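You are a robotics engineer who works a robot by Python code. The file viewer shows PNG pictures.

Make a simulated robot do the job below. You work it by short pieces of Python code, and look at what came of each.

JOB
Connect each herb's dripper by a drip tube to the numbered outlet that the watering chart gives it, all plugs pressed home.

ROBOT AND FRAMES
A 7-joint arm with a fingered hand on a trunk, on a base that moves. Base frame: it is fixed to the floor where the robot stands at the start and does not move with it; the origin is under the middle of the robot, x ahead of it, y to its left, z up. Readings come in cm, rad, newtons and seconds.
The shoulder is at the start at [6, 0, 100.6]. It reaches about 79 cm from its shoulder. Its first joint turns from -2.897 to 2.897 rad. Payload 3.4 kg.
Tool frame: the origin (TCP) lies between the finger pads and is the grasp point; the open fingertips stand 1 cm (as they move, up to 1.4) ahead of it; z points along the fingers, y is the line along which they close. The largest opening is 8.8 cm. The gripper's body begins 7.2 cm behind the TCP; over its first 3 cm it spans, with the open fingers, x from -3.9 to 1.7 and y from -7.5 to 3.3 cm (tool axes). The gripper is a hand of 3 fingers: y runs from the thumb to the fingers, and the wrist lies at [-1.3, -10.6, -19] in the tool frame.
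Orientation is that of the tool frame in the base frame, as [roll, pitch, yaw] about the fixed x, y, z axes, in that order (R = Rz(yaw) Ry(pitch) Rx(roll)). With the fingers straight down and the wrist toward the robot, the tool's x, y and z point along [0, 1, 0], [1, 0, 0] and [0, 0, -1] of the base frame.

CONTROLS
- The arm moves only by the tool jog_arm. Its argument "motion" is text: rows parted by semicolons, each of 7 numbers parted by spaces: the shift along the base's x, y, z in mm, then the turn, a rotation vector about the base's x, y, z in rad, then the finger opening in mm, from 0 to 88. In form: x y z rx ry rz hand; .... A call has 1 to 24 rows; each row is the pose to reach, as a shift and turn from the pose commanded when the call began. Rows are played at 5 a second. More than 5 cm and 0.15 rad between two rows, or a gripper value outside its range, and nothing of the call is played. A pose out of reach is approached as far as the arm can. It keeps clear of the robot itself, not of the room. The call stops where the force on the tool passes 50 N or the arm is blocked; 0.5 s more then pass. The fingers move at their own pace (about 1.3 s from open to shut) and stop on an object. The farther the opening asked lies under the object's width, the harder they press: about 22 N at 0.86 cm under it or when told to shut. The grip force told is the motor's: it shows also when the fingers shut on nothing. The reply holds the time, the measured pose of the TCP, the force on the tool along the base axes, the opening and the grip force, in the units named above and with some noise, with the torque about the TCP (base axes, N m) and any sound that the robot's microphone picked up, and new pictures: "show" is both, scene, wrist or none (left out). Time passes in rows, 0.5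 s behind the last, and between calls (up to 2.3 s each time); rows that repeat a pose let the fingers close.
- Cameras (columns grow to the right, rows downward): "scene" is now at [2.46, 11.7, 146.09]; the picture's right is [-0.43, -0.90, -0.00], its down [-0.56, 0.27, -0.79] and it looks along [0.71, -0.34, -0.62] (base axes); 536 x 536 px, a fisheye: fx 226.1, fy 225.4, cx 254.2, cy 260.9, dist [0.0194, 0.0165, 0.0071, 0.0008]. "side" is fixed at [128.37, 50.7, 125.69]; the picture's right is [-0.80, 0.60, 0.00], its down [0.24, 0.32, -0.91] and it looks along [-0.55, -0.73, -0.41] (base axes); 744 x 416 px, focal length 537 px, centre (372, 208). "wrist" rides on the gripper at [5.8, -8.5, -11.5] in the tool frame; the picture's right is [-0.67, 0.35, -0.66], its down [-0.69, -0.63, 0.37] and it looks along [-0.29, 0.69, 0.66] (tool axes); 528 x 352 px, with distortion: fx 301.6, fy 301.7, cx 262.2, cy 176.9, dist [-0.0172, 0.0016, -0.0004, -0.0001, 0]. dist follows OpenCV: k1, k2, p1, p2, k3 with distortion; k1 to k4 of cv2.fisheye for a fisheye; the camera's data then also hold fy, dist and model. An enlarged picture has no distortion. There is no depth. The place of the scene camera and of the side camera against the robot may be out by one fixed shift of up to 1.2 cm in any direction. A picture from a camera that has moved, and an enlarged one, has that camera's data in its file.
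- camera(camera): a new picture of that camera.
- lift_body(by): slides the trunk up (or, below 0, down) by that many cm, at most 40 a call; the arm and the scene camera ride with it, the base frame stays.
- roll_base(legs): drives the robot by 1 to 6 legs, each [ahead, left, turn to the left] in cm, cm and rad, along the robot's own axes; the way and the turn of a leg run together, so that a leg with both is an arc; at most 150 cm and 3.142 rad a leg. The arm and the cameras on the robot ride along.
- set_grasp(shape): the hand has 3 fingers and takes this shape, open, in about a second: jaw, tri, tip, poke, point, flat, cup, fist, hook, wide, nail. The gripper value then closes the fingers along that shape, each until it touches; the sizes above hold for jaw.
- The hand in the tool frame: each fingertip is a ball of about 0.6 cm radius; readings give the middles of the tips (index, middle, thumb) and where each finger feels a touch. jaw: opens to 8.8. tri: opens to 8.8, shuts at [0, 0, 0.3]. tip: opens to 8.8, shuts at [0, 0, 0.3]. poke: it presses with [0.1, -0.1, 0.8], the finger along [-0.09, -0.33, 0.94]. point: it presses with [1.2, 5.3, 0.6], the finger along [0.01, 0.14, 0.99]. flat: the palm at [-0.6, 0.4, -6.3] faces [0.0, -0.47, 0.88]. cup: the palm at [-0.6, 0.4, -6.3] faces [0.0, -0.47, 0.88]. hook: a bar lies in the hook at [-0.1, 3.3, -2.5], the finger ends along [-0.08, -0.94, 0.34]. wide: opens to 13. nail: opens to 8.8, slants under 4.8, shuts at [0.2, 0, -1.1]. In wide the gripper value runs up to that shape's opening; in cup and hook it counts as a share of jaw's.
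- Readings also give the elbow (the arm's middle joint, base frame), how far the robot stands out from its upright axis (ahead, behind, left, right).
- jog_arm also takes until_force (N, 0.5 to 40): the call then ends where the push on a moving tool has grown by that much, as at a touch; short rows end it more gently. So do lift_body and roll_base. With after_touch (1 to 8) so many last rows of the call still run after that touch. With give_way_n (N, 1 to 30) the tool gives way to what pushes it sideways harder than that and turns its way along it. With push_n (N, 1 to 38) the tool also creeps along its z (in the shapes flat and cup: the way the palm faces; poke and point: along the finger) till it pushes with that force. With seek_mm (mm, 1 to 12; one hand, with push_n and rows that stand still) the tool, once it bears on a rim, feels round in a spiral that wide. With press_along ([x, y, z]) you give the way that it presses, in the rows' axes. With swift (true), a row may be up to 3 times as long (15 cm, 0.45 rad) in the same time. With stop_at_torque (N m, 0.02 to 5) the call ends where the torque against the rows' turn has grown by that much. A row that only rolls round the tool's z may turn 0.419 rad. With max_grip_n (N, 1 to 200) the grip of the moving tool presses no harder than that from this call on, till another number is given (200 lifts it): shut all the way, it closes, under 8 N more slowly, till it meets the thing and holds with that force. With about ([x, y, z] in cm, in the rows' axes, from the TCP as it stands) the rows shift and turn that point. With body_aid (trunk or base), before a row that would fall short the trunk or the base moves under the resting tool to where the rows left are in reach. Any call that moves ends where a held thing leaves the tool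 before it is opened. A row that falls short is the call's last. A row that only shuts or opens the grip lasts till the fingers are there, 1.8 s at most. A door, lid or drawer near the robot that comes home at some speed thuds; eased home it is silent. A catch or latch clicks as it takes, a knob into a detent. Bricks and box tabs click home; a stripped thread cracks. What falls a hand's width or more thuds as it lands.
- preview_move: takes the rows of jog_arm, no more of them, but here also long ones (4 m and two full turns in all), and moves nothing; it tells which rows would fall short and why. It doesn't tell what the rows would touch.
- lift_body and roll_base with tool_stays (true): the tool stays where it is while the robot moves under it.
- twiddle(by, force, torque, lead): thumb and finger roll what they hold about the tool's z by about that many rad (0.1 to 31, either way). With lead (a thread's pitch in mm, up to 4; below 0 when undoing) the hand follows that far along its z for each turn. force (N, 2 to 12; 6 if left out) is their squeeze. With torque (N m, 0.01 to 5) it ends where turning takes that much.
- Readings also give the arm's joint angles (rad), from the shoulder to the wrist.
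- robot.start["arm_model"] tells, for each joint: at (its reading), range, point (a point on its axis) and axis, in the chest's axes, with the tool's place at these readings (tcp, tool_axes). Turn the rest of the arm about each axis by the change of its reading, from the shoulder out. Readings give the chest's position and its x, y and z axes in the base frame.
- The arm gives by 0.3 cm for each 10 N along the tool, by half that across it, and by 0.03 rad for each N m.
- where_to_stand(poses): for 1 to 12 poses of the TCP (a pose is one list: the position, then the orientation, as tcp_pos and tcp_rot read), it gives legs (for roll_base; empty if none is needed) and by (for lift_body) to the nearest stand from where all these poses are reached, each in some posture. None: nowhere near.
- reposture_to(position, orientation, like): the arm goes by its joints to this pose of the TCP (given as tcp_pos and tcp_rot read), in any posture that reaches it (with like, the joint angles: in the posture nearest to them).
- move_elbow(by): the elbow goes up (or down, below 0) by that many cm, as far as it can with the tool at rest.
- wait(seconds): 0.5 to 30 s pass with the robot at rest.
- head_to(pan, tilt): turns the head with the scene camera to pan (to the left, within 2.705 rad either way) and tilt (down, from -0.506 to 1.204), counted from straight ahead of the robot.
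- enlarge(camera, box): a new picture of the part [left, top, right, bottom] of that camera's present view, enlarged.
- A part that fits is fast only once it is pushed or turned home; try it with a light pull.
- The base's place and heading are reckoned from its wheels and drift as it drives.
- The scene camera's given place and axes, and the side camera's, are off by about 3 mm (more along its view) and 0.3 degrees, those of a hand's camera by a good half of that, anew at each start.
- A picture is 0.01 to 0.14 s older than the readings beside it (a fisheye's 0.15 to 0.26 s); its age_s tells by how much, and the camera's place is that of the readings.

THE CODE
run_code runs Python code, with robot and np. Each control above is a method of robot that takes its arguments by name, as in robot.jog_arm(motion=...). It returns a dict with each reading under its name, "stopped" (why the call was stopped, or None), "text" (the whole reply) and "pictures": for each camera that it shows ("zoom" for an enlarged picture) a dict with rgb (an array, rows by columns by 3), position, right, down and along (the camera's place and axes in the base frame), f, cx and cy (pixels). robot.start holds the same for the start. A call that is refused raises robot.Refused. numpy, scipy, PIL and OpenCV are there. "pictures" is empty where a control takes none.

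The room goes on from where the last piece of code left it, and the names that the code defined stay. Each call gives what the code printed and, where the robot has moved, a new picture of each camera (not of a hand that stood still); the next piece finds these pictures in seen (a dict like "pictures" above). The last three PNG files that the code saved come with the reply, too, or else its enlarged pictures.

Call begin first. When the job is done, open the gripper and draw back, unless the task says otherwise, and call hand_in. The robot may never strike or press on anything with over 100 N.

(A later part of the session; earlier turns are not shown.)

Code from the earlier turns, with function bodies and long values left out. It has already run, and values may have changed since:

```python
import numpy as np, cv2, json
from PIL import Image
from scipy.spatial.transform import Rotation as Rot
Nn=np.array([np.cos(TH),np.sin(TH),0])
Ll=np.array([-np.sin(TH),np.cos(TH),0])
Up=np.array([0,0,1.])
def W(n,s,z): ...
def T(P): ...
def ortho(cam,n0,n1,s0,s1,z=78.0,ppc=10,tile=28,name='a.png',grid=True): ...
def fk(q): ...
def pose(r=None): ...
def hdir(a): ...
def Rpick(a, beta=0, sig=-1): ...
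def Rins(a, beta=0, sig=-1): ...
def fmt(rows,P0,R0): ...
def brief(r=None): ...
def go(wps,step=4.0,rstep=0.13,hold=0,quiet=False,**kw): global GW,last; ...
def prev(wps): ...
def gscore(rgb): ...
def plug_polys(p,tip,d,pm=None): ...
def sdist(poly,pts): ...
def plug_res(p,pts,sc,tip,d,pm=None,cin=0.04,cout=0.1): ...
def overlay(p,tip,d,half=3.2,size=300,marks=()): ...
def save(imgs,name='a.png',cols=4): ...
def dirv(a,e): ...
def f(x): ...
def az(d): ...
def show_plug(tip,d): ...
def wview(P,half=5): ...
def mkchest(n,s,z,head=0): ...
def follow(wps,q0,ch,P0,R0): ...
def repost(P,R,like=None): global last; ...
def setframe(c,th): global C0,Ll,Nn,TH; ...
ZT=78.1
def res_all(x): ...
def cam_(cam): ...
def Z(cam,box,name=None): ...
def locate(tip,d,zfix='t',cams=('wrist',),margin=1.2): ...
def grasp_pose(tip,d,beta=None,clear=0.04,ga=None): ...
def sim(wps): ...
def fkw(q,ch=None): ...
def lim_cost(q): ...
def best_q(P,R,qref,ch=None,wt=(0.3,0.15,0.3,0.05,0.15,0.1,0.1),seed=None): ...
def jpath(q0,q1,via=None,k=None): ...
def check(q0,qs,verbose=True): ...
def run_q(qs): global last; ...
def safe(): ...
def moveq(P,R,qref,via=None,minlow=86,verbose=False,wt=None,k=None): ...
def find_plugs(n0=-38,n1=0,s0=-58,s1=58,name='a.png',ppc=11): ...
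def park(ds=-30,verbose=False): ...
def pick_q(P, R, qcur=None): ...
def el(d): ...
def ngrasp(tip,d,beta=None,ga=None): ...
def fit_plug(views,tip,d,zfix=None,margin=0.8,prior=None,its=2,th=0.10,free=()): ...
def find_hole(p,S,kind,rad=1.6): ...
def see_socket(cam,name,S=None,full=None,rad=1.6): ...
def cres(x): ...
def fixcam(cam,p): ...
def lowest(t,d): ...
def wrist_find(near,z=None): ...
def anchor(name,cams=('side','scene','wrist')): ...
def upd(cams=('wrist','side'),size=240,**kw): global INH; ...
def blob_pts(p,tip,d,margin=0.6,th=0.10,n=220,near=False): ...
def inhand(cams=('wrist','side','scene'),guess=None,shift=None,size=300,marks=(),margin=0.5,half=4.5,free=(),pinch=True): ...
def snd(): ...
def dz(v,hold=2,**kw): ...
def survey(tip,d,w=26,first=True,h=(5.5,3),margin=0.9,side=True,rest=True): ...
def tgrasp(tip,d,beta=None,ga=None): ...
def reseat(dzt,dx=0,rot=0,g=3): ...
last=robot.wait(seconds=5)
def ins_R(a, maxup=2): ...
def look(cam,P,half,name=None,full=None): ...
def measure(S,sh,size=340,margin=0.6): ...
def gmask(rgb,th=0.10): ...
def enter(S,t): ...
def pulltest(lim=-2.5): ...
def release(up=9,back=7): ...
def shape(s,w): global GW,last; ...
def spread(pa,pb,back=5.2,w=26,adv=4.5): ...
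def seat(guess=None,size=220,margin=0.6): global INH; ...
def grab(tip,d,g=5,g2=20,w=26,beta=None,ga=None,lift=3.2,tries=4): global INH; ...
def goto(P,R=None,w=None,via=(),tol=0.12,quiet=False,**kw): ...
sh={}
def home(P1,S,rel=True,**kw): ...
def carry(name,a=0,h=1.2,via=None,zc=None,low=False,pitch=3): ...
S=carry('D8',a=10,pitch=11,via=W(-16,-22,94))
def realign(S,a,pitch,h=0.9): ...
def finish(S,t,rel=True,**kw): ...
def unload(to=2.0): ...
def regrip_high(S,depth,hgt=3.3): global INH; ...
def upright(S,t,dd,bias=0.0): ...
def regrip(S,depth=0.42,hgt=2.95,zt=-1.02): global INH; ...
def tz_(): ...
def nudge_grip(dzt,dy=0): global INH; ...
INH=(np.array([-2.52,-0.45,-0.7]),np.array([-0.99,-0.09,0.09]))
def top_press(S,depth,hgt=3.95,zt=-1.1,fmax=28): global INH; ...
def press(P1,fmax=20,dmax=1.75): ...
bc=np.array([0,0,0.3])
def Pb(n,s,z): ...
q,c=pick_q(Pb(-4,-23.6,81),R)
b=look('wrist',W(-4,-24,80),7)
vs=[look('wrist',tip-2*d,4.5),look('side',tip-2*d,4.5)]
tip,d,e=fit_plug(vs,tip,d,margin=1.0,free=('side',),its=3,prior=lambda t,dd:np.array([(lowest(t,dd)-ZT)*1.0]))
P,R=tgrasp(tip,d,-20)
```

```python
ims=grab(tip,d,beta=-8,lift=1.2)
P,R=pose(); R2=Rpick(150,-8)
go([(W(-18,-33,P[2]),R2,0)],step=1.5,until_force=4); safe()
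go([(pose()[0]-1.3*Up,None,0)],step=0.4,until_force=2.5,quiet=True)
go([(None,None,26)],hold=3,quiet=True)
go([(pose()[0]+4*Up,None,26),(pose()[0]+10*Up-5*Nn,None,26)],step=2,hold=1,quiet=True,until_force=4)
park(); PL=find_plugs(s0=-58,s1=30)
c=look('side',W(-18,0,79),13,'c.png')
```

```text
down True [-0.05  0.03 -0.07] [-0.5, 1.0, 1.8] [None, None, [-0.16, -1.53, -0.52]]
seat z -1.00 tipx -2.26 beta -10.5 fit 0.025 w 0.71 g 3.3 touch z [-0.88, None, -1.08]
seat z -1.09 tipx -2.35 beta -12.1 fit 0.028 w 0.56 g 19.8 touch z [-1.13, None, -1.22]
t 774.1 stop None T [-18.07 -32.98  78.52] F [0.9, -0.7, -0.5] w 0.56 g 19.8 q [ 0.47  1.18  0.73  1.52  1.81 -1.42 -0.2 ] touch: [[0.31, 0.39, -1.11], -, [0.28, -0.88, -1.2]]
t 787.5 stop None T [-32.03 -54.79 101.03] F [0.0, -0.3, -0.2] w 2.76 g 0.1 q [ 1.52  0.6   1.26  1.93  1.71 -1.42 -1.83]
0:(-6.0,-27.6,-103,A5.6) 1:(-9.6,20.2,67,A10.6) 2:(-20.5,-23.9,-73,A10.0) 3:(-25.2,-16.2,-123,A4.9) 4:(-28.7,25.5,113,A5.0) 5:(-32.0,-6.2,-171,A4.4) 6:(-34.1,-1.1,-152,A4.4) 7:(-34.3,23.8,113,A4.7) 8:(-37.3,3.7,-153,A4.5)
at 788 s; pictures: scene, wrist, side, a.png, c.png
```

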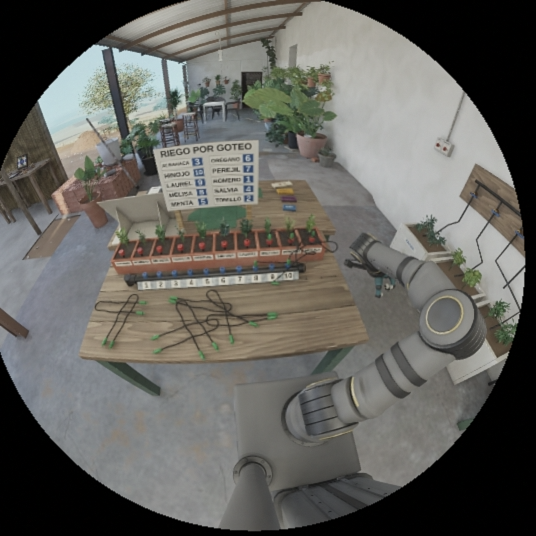

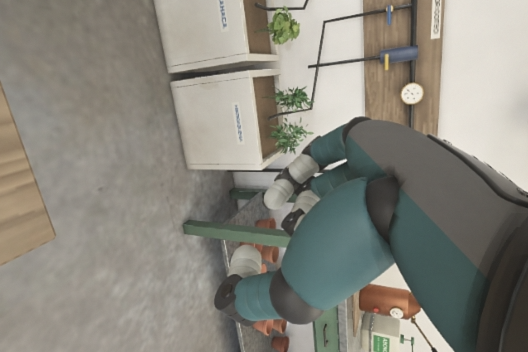

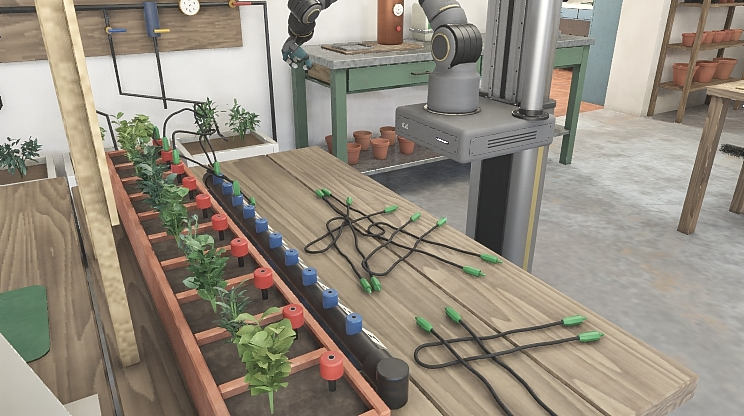

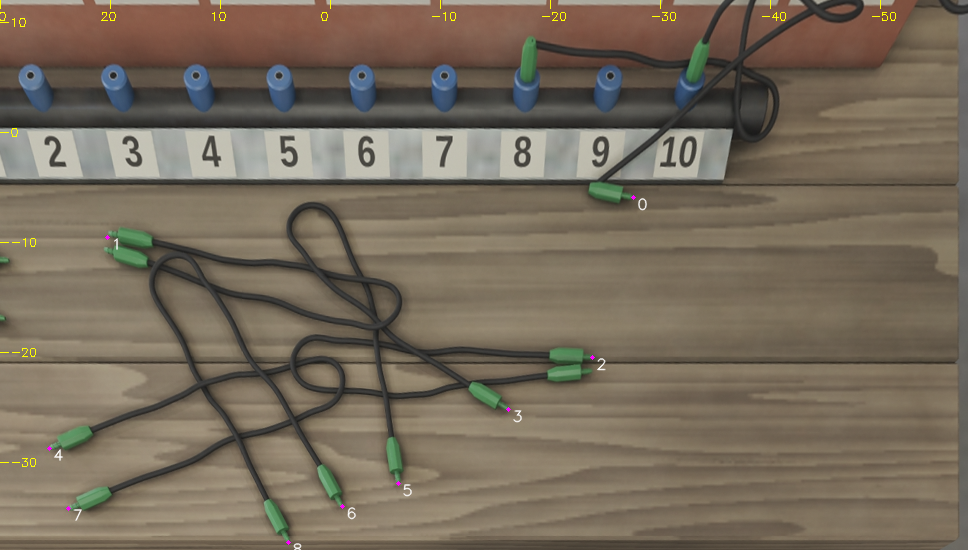

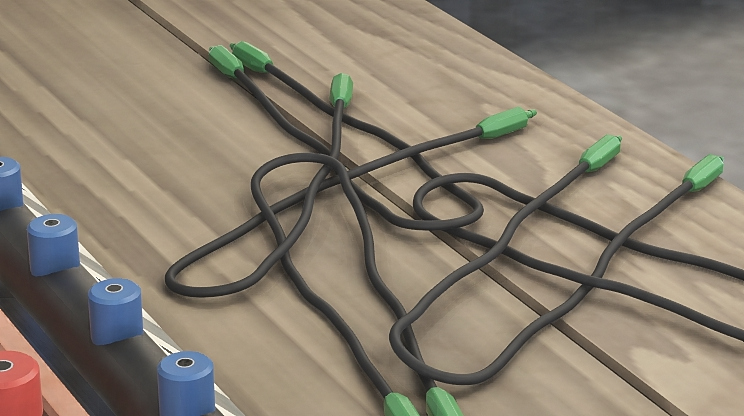

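```python
R=Rpick(180,-25)
q,c=pick_q(Pb(-4,-26.5,81),R); moveq(Pb(-16,-26.5,95),R,q)
shape('tip',2)
goto(Pb(-9,-27,85),R,2,quiet=True); safe()
tip,d=PL[0]; vs=[look('wrist',tip-2*d,4.5)]
goto(Pb(-10,-31,83),R,2,quiet=True); vs.append(look('wrist',tip-2*d,4.5))
tip,d,e=fit_plug(vs,tip,d,margin=1.0,its=3,prior=lambda t,dd:np.array([(lowest(t,dd)-ZT)*1.0])); show_plug(tip,d)
save([overlay(v,tip,d,size=240) for v in fit_plug.views])
```

```text
t 792.0 stop None T [-16.   -26.34  95.22] F [-0.2, 0.8, 0.2] w 2.76 g 0.0 q [ 0.65  0.63  1.04  2.01  1.67 -1.26 -0.27]
tip [ -6.04 -27.4   79.13] az -104.0 el 6.6
at 801 s; pictures: scene, wrist, side, a.png
```

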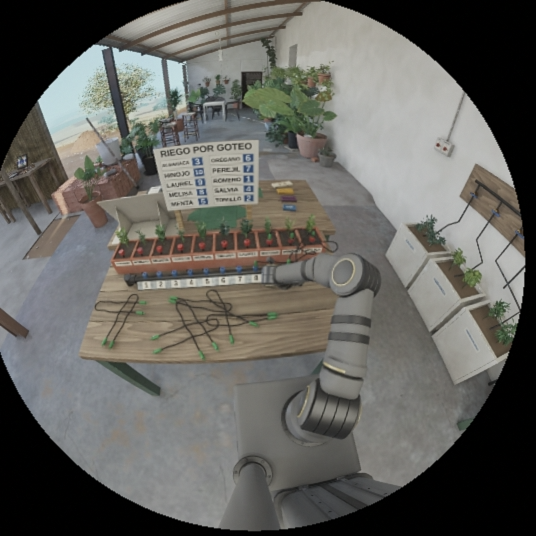

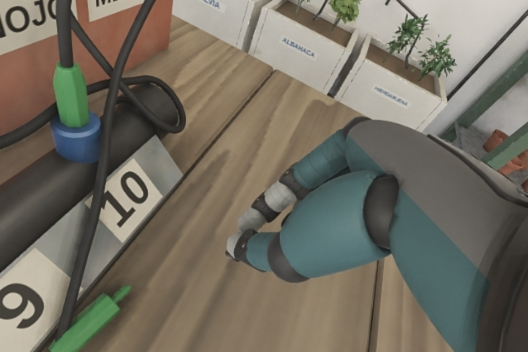

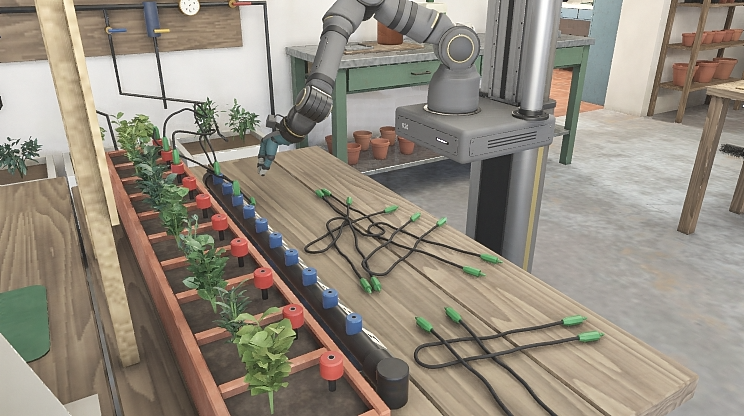

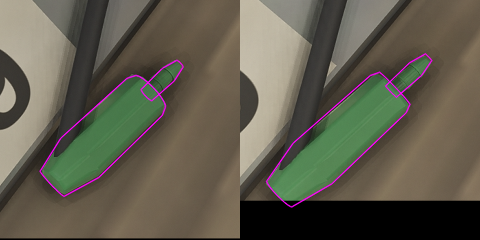

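```python
goto(Pb(-5.3,-26.9,81.8),R,2,step=1.5,until_force=3); safe()
go([(Pb(-4.7,-26.9,80.6),R,2),(Pb(-4.75,-26.9,79.2),R,2)],step=0.25,until_force=3); print('ball',T(pose()[0]+R@bc))
z0=max(79.05,(pose()[0]+R@bc)[2])
go([(Pb(-5.5,-26.8,79.05),R,2),(Pb(-6.6,-26.2,79.0),R,2),(Pb(-7.2,-25.7,79.0),R,2)],step=0.25,until_force=5)
go([(pose()[0]-0.8*Ll+0.3*Up,R,2),(pose()[0]-1.5*Ll+3*Up-2*Nn,R,2),(pose()[0]+6*Up-4*Nn,R,2)],step=1.5,hold=1,quiet=True,until_force=4)
tip,d=wrist_find(W(-6.5,-25,78.8))
```

```text
t 805.0 stop None T [ -5.47 -26.85  82.1 ] F [0.5, 0.1, 0.0] w 0.2 g 0.0 q [ 0.31  1.18  0.72  1.41  1.43 -1.2  -0.3 ]
t 808.0 stop None T [ -4.76 -26.98  79.32] F [0.9, 0.2, -0.2] w 0.2 g 0.0 q [ 0.27  1.26  0.68  1.33  1.41 -1.18 -0.31]
ball [ -4.64 -26.98  79.05]
t 811.5 stop None T [ -7.41 -25.67  79.49] F [0.2, 0.2, 0.7] w 0.2 g 0.0 q [ 0.3   1.22  0.71  1.48  1.37 -1.21 -0.2 ]
  blob [ -6.76 -23.69  78.9 ] az -177
at 815 s; pictures: scene, wrist, side
```

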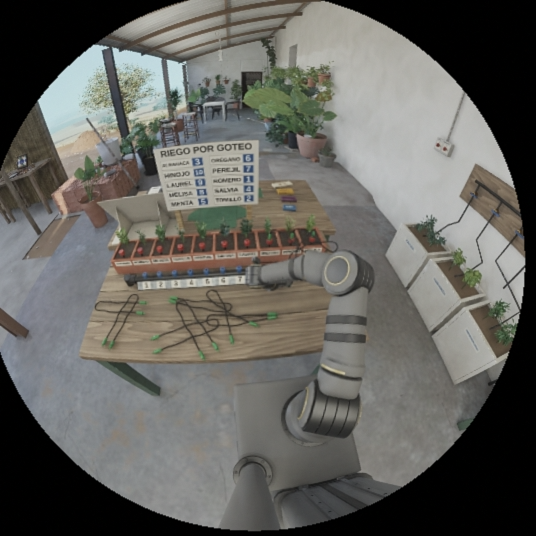

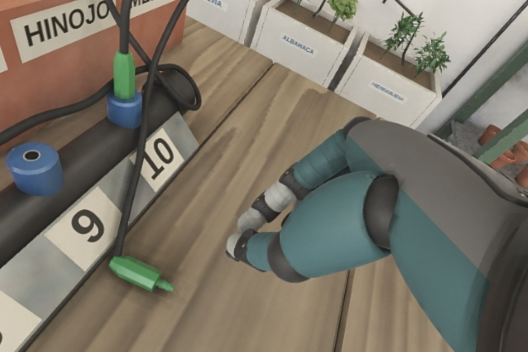

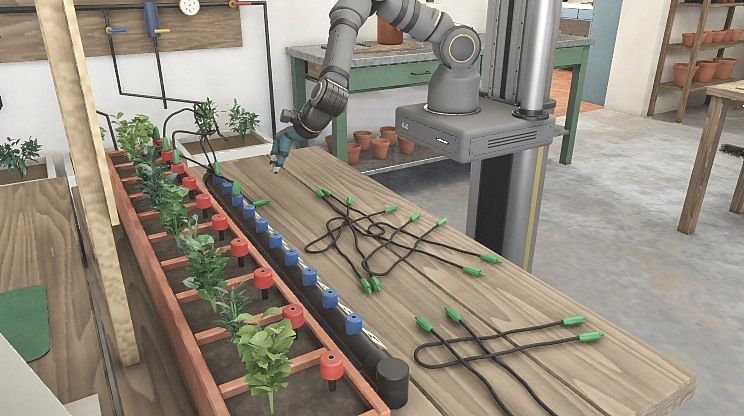

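```python
if d@hdir(180)<0: tip,d=tip-4.6*d,-d
vs=[look('wrist',tip-2*d,4.5),look('side',tip-2*d,4.5)]
go([(pose()[0]+3*Up-4*Nn,Rpick(180,-12),2)],quiet=True)
shape('nail',26)
P,R=tgrasp(tip,d,-5)
go([(P+4.5*Up-2*Nn,R,26)],hold=2,quiet=True,until_force=4); safe(); vs.append(look('wrist',tip-2*d,4.5))
tip,d,e=fit_plug(vs,tip,d,margin=1.0,free=('side',),its=3,prior=lambda t,dd:np.array([(lowest(t,dd)-ZT)*1.0])); show_plug(tip,d)
ims=[overlay(v,tip,d,size=220) for v in fit_plug.views]
ims+=grab(tip,d,beta=1,lift=2.5); save(ims,'b.png',cols=6)
go([(W(-11,-18,86),Rpick(180,-30),0)],step=2,rstep=0.1,until_force=4,quiet=True); safe()
S=carry('O6',a=0,via=W(-11,-12,90))
t,dd,ims=measure(S,sh); save(ims)
c=look('side',pose()[0]-5*Nn-10*Ll,18,'c.png')
```

```text
tip [ -8.94 -23.99  78.49] az -176.0 el -0.0
down True [ 0.01  0.39 -0.25] [-0.3, 0.6, 2.5] [[0.38, 1.6, -0.48], None, None]
seat z -1.02 tipx -2.04 beta -13.3 fit 0.027 w 0.91 g 2.8 touch z [-0.85, None, -1.17]
seat z -1.24 tipx -2.07 beta -7.3 fit 0.029 w 0.66 g 20.5 touch z [-1.09, None, -1.23]
would fall short: row 4 (row 4: the arm is stretched; short by 0.7 cm and 0.0 rad; the last pose is in reach with the trunk moved by -5.0 cm; with body_aid the robot looks for a place from which the rows are in reach)
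fingertips at the last pose, as now bent (base frame): [[91.8, -34.6, 87.8], [88.1, -33.3, 87.0], [91.9, -32.8, 87.7]]
Traceback (most recent call last):
  File "code81", line 11, in <module>
    S=carry('O6',a=0,via=W(-11,-12,90))
  File "code66", line 9, in carry
    if 'every row' not in txt: print(txt); raise RuntimeError('reach')
                                           ^^^^^^^^^^^^^^^^^^^^^^^^^^^
RuntimeError: reach
at 836 s; pictures: scene, wrist, side, b.png
```

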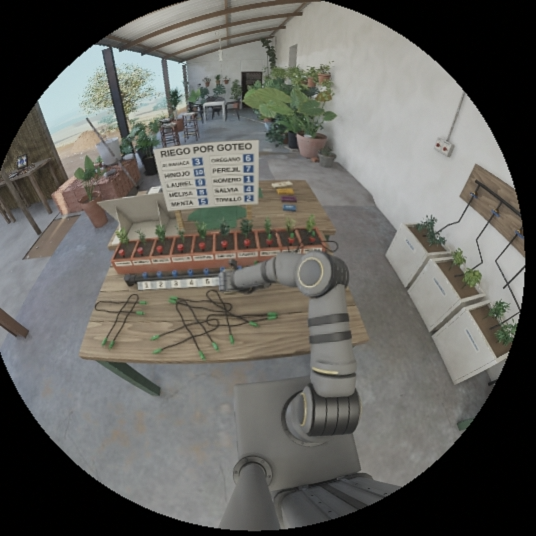

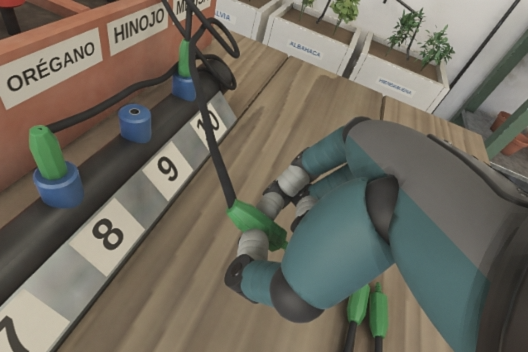

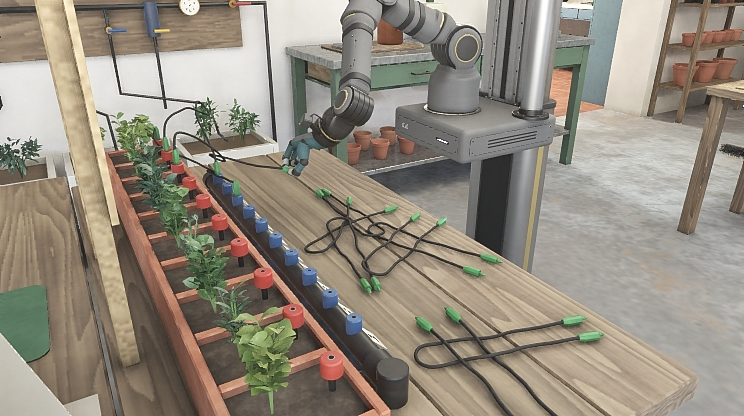

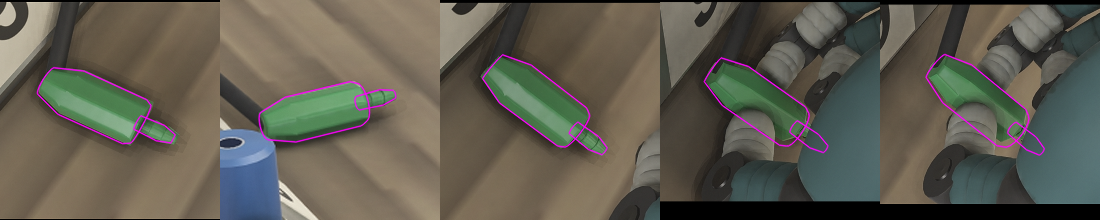

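```python
S=carry('O6',a=30,via=W(-11,-12,90),pitch=1)
t,dd,ims=measure(S,sh); save(ims)
c=look('side',pose()[0]-5*Nn-10*Ll,18,'c.png')
```

```text
t 842.9 stop None T [ 1.57 -2.83 87.38] F [0.3, -0.4, -0.9] w 0.57 g 20.2 q [-0.16  1.45  0.5   1.2   0.33 -1.24  0.94] touch: [[0.17, 0.57, -1.17], -, [0.15, -0.7, -1.25]]
inhand 0.027 ['wrist', 'side', 'scene'] tip_tool [-1.84  0.11 -1.46] d_tool [-0.99  0.12  0.02] T [ 0.34 -3.66 85.56] d [ 0.07 -0.1  -0.99]
   beta 1.3 at pinch [ 0.25 -0.15 -1.51] w 0.57 g 20.2 [[0.31, 0.74, -0.95], [0.23, -1.16, -1.17]]
   tip-hole [ 0.34 -0.18  1.21]
at 843 s; pictures: scene, wrist, side, a.png, c.png
```

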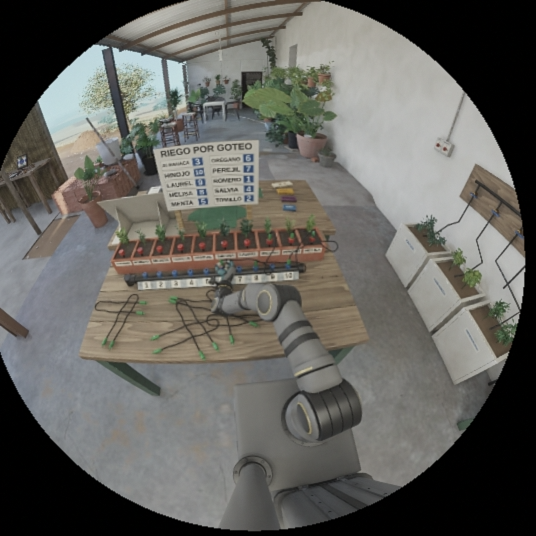

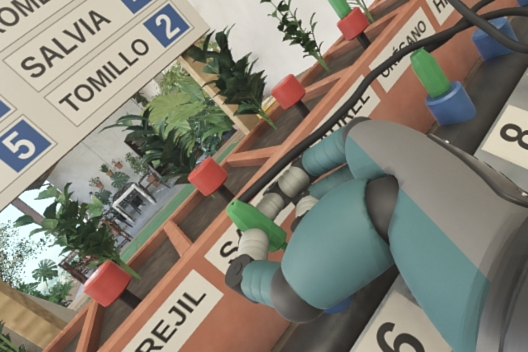

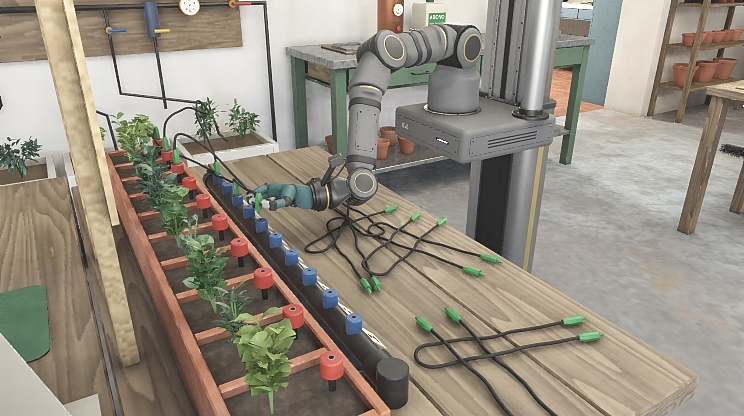

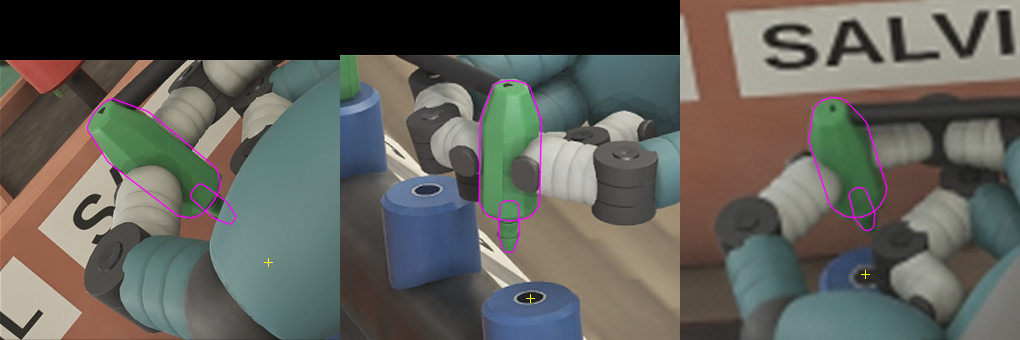

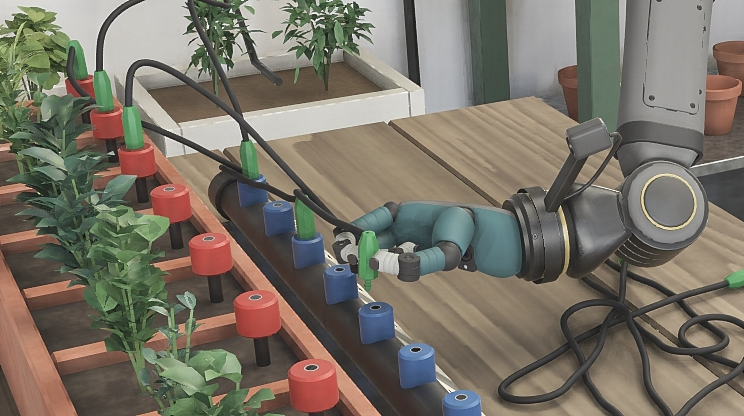

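```python
def home(P1,S,rel=True,**kw):
    if press(P1,fmax=16.5,dmax=1.5): pulltest(-2.0); go([(pose()[0]-0.2*Up,None,0)],hold=1,quiet=True)
    else:
        t,dd,ims=measure(S,sh,margin=0.5); save(ims,'c.png'); e=S-t
        if not(0.3<e[2]<1.1 and np.linalg.norm(e[:2])<0.4): raise RuntimeError('no snap, odd place')
        ok,t,ims=top_press(S,min(e[2],0.9)-0.08); save(ims,'c.png')
        if not ok: raise RuntimeError('no snap')
        unload()
    if rel: release(**kw)
    return look('side',S+1.5*Up,3.2)['rgb'][::2,::2]
def ins_R(a,maxup=2,dy=0.05):
    d=INH[1]; b=np.degrees(np.arctan2(d[2],-d[0])); R=Rins(a,max(b,maxup))
    return R@Rot.from_euler('z',np.arcsin(np.clip(d[1]-dy,-.15,.15))).as_matrix()
im=finish(S,t,up=9,back=9); Image.fromarray(im).save('b.png')
go([(W(-18,-12,100),None,26)],quiet=True,until_force=5); safe()
park()
c=look('scene',W(0,-20,86),26,'a.png')
```

```text
entered depth 0.35 xy [ 0.08 -0.04] [-0.3, -0.5, 1.1] 0.41 [[0.29, 0.44, -1.08], None, [0.3, -0.73, -1.23]] stopped in row 9: the force on the tool 
press 0.40:5.1 0.57:7.9 0.69:11.3 0.89:13.0 0.88:15.2 1.18:12.0heard: snap 1.23:16.1 F [0.6, -4.06, 16.14] 0.42 None
pull 85.12:10.1 85.12:1.9 85.12:-2.1
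t 861.8 stop None T [-6.57 -7.04 94.07] F [-0.2, -0.8, 0.1] w 2.59 g 0.1 q [ 0.01  1.07  0.54  1.85  0.36 -1.46  1.03]
t 874.8 stop None T [-32.02 -55.12 101.05] F [0.6, -0.7, -0.3] w 2.59 g 0.1 q [ 1.52  0.6   1.25  1.93  1.7  -1.41 -1.83]
at 875 s; pictures: scene, wrist, side, b.png, a.png
```

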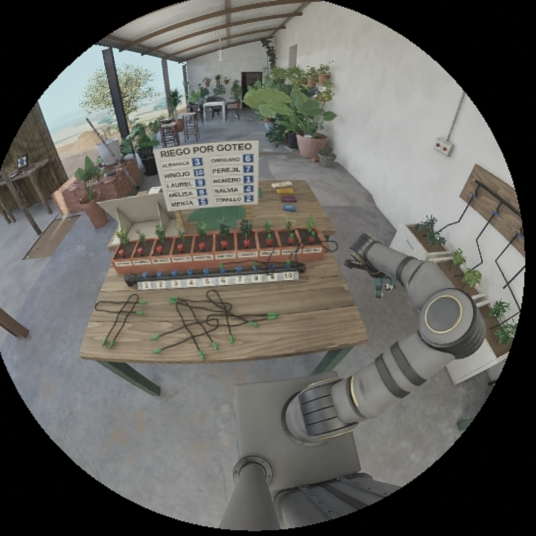

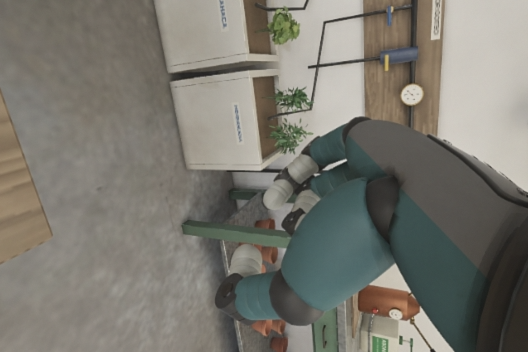

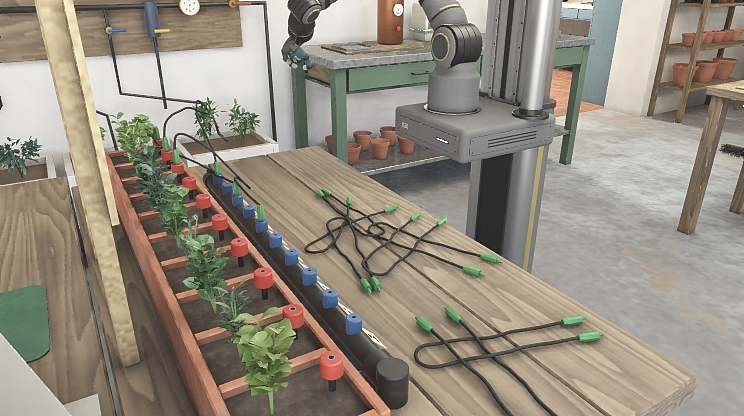

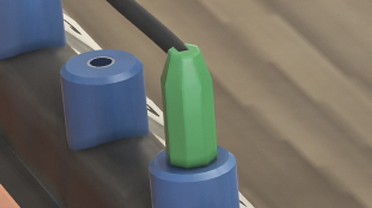

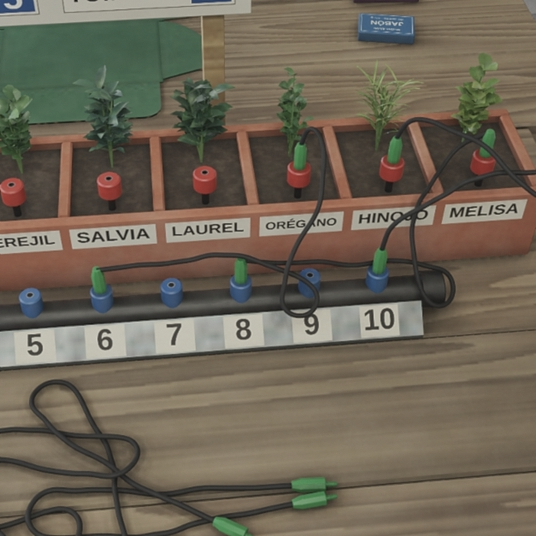

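```python
a=look('side',W(0,-20,87),9,'a.png')
b=look('scene',W(-17,-2,78.5),13,'b.png')
c=look('scene',W(-20,10,78.5),13,'c.png')
```

```text
at 875 s; pictures: a.png, b.png, c.png
```

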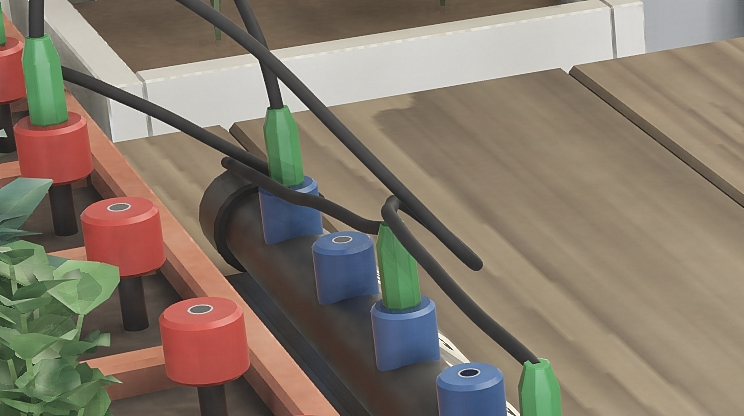

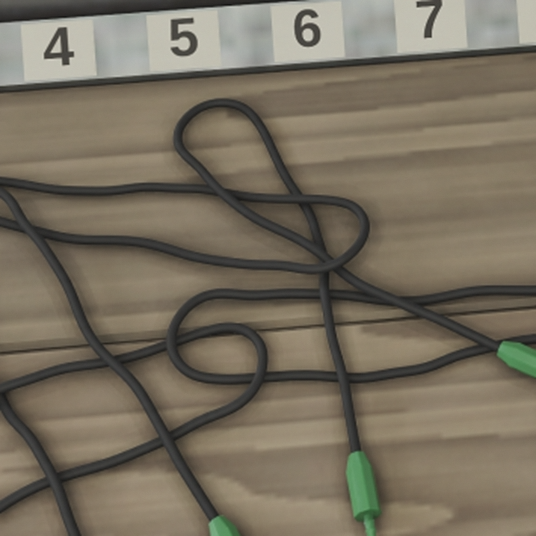

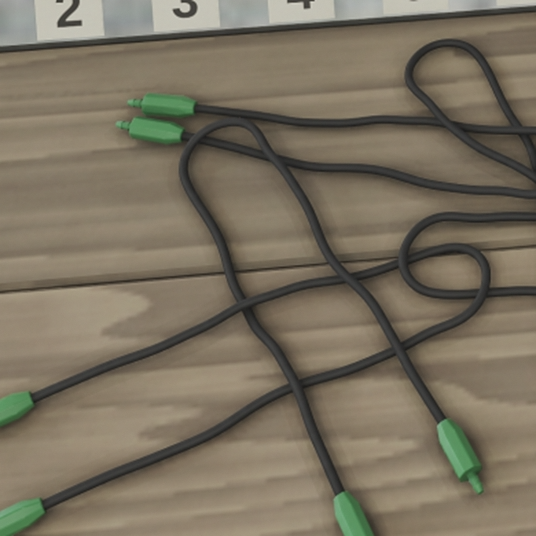

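```python
tip,d,ims=survey(*PL[6])
ims+=grab(tip,d); save(ims,'b.png',cols=6)
wps=[(W(-32,-8,87),Rpick(-125,5),0),(W(-31,-30,88),Rpick(-100,5),0)]
print(prev(wps+[(W(-31,-72,88),Rpick(-95,5),0)]))
go(wps,step=2,rstep=0.08,until_force=3,hold=1); safe()
c=look('side',W(-22,-8,80),18,'c.png')
```

```text
t 879.8 stop None T [-31.98  -0.1   89.53] F [-0.3, -0.7, 0.4] w 2.59 g 0.1 q [-0.35  0.8   0.77  1.72  2.17 -1.52 -0.58]
fit 0.021 low -0.23 tip [-34.02  -0.78  78.68] az -151.7 el -0.0
down True [ 0.01 -0.01 -0.1 ] [-0.1, 0.0, 1.0] [[0.42, 1.56, -0.37], None, None]
seat z -1.18 tipx -2.18 beta 6.4 fit 0.028 w 0.84 g 3.6 touch z [-0.85, None, -1.14]
seat z -1.07 tipx -2.48 beta 5.4 fit 0.030 w 0.54 g 19.6 touch z [-0.93, None, -1.16]
would fall short: row 2, 3 (row 2: joint 4 at its end (1 is at the shoulder); short by 12.8 cm and 0.244 rad; another posture of the arm reaches the last pose; with body_aid the robot looks for a place from which the rows are in reach)
fingertips at the last pose, as now bent (base frame): [[53.7, -98.3, 89.2], [52.7, -98.9, 93.1], [51.9, -98.0, 89.3]]
t 900.2 stop None T [-31.62 -17.22  87.63] F [0.1, 0.4, -0.7] w 0.56 g 19.6 q [ 0.13  0.23  0.69  2.56  1.61 -0.7  -0.84] touch: [[0.35, 0.35, -1.11], -, [0.26, -0.8, -1.15]] out of reach, approached as far as the arm can: row 12 (row 12: joint 4 at its end (1 is at the shoulder); short by 1.7 cm and 0.035 rad)
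at 900 s; pictures: scene, wrist, side, b.png, c.png
```

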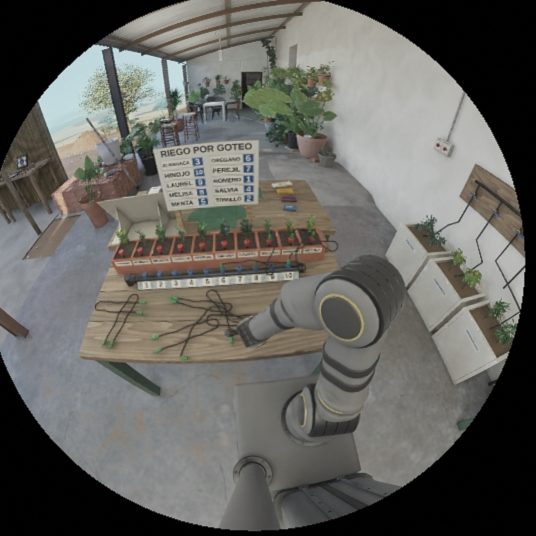

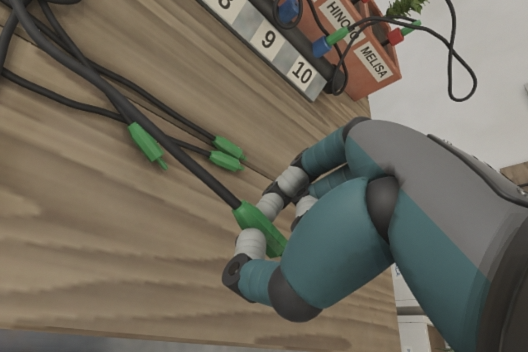

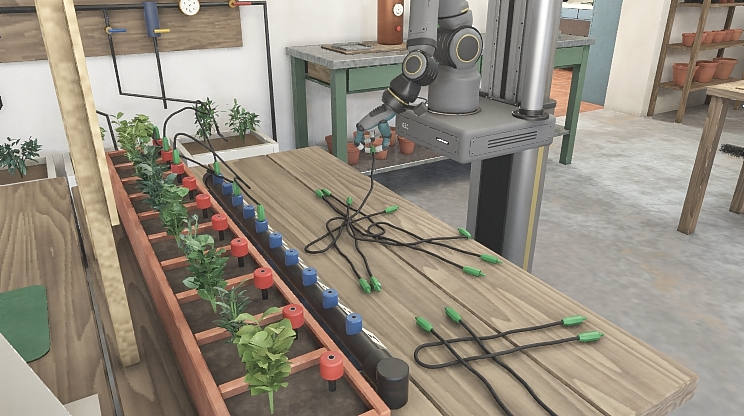

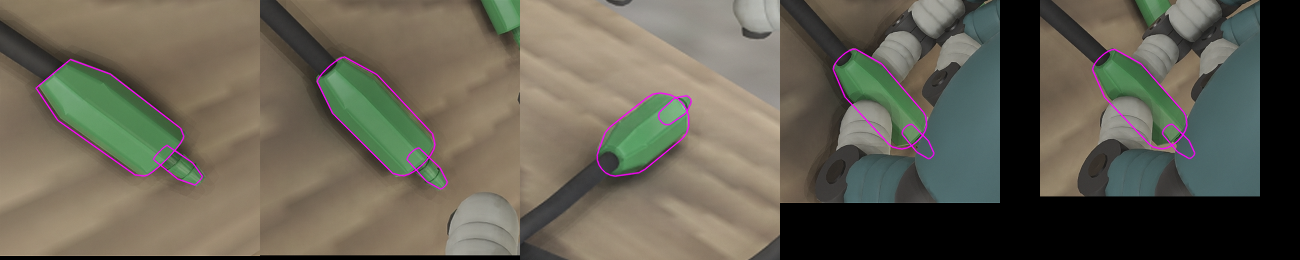

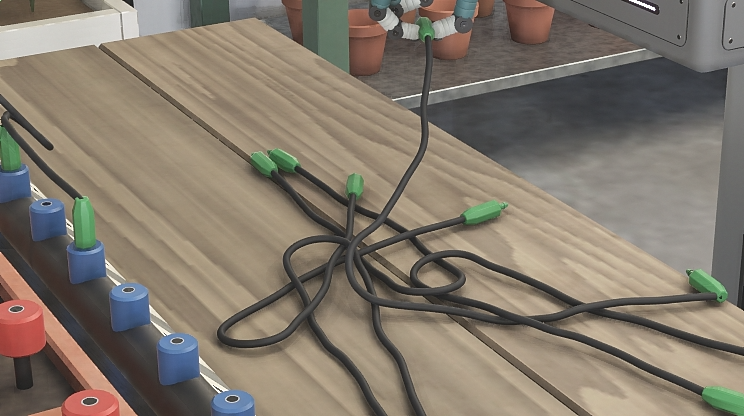

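```python
def safe():
    if last['stopped']: raise RuntimeError('stopped: '+last['stopped'])
    if 'out of reach' in last['text']: raise RuntimeError('fell short: '+[l for l in last['text'].split('\n') if 'out of reach' in l][0])
wps=[(W(-22,-25,90),Rpick(-140,5),0),(W(-21,-45,90),Rpick(-140,5),0)]
txt=prev(wps+[(W(-24,-68,90),Rpick(-130,5),0)]); print(txt)
if 'every row' in txt:
    go(wps,step=2,rstep=0.08,until_force=3,hold=1); safe()
c=look('side',W(-22,-12,80),20,'c.png')
```

```text
every row is in reach
fingertips at the last pose, as now bent (base frame): [[61.2, -95.6, 91.0], [60.0, -95.5, 94.9], [59.9, -94.2, 91.1]]
t 914.0 stop None T [-20.98 -45.26  89.91] F [0.2, 0.2, 0.0] w 0.56 g 19.7 q [ 0.65  0.43  0.33  2.07  1.73 -0.48 -1.44] touch: [[0.27, 0.36, -1.09], -, [0.18, -0.8, -1.23]]
at 914 s; pictures: scene, wrist, side, c.png
```

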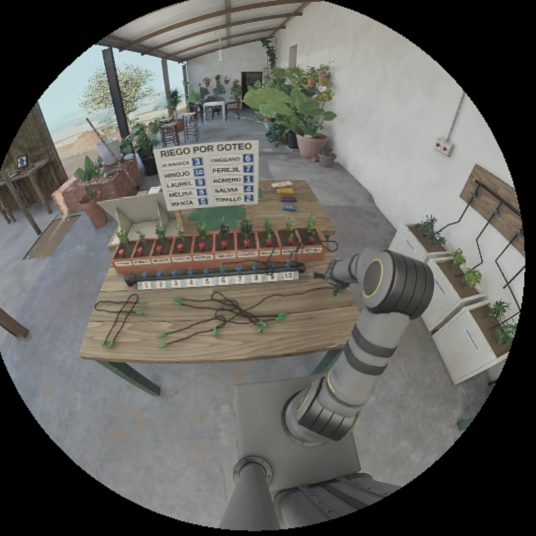

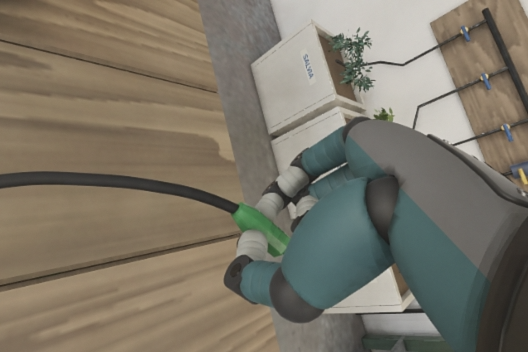

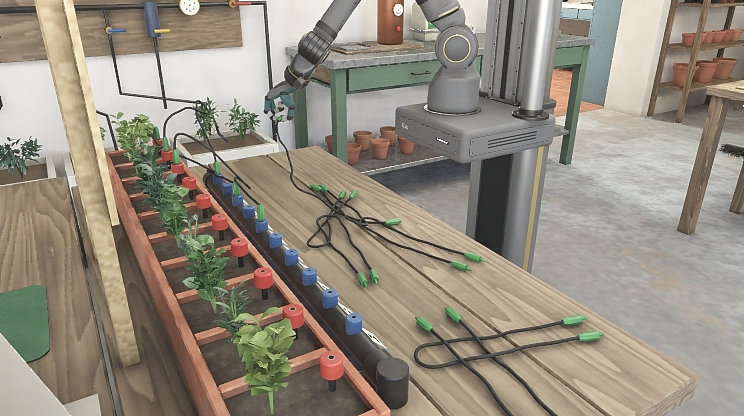

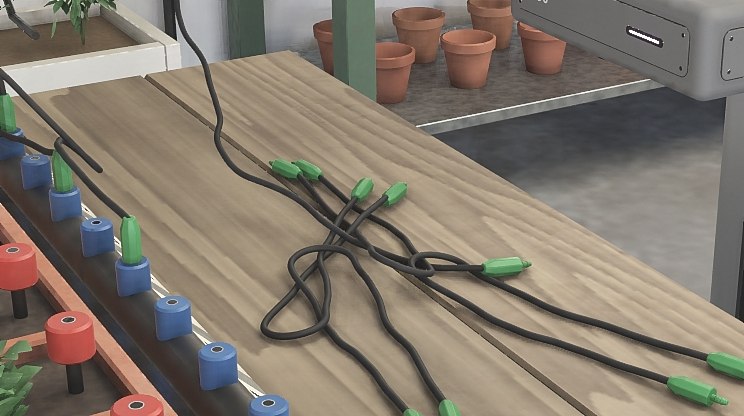

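```python
go([(W(-25,-56,93),Rpick(-135,5),0)],step=1.5,rstep=0.08,until_force=3,hold=1); safe()
a=look('side',W(-24,-12,80),14)['rgb']
go([(W(-27,-69,93),Rpick(-130,5),0)],step=1.5,rstep=0.08,until_force=3,hold=1); safe()
b=ortho('scene',-38,0,-45,30,z=ZT+0.5,ppc=10,name=None)
save([a,b],cols=2)
```

```text
t 922.0 stop None T [-25.05 -55.94  92.95] F [0.2, 0.1, -0.5] w 0.58 g 20.1 q [ 1.01  0.4   0.36  2.    1.98 -0.27 -2.04] touch: [[0.31, 0.43, -1.09], -, [0.23, -0.81, -1.14]]
t 928.5 stop None T [-27.02 -69.    93.1 ] F [0.4, 0.3, -0.6] w 0.57 g 20.0 q [ 1.49  0.76  0.72  1.57  2.23 -0.4  -2.8 ] touch: [[0.3, 0.41, -1.06], -, [0.16, -0.82, -1.21]]
at 929 s; pictures: scene, wrist, side, a.png
```

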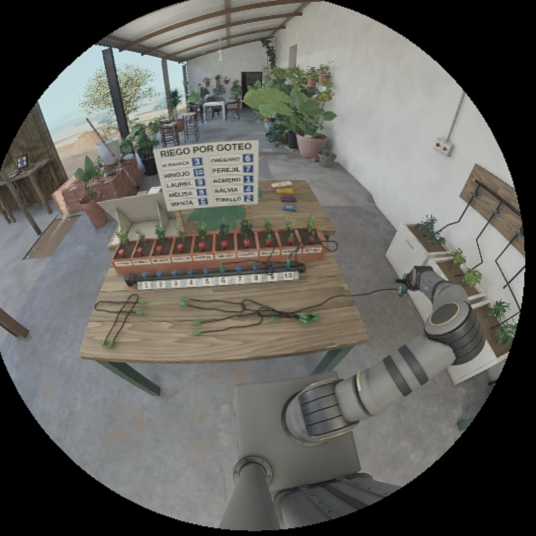

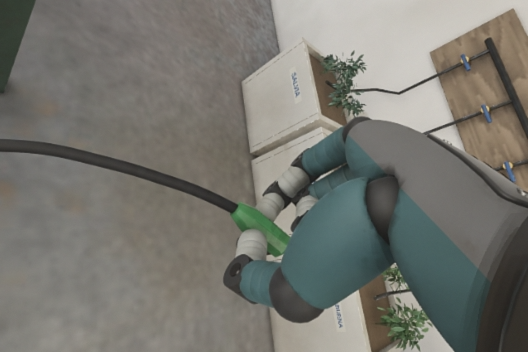

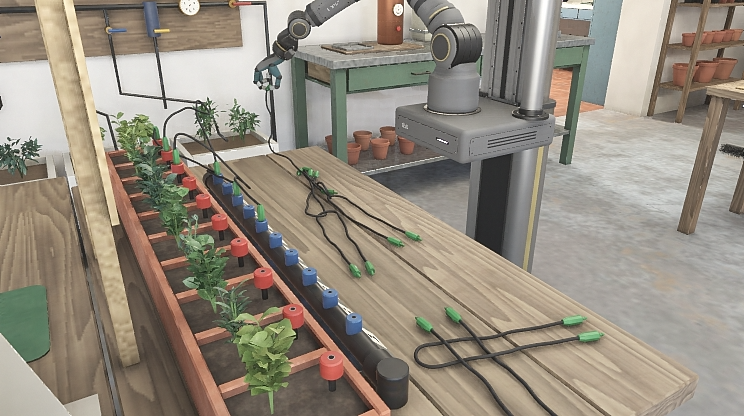

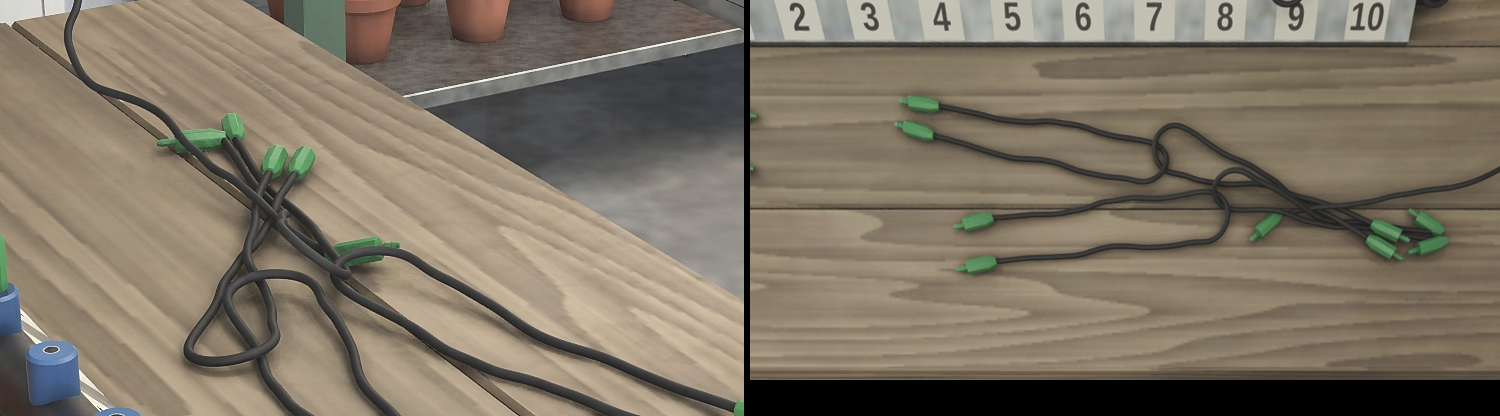

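```python
a=look('scene',W(-20,-27,78.5),12,'a.png')
b=look('side',W(-20,-25,78.5),7,'b.png')
```

```text
at 929 s; pictures: a.png, b.png
```

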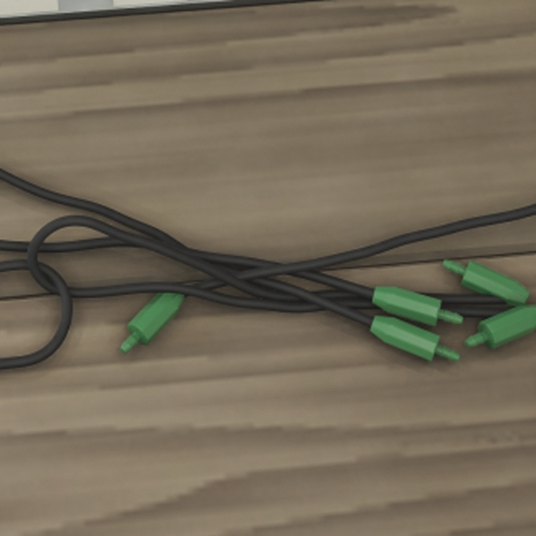

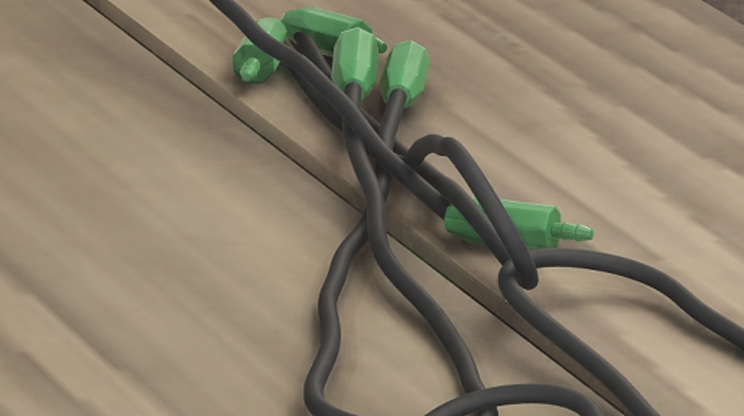

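```python
wps=[(W(-25,-58,108),Rpick(-150,25),0),(W(-25,-48,119),Rpick(-165,35),0)]
txt=prev(wps); print(txt)
if 'every row' in txt:
    go(wps[:1],step=1.5,rstep=0.08,until_force=3,hold=1); safe()
    a=look('side',W(-22,-30,84),14)['rgb']
    go(wps[1:],step=1.5,rstep=0.08,until_force=3,hold=1); safe()
    b=look('side',W(-22,-30,88),18)['rgb']; save([a,b],cols=2)
```

```text
every row is in reach
fingertips at the last pose, as now bent (base frame): [[62.6, -75.7, 119.7], [63.7, -74.6, 123.5], [62.3, -73.8, 119.9]]
t 936.5 stop None T [-24.87 -57.9  108.03] F [-0.1, -0.1, -0.8] w 0.57 g 20.2 q [ 1.02  0.37  0.64  1.59  2.1  -1.1  -2.27] touch: [[0.28, 0.37, -1.15], -, [0.31, -0.78, -1.13]]
t 944.2 stop None T [-25.25 -48.03 118.86] F [-0.4, 0.6, 0.3] w 0.55 g 19.9 q [ 0.69  0.43  0.65  1.2   2.05 -1.81 -2.25] touch: [[0.37, 0.39, -1.09], -, [0.24, -0.78, -1.2]]
at 944 s; pictures: scene, wrist, side, a.png
```

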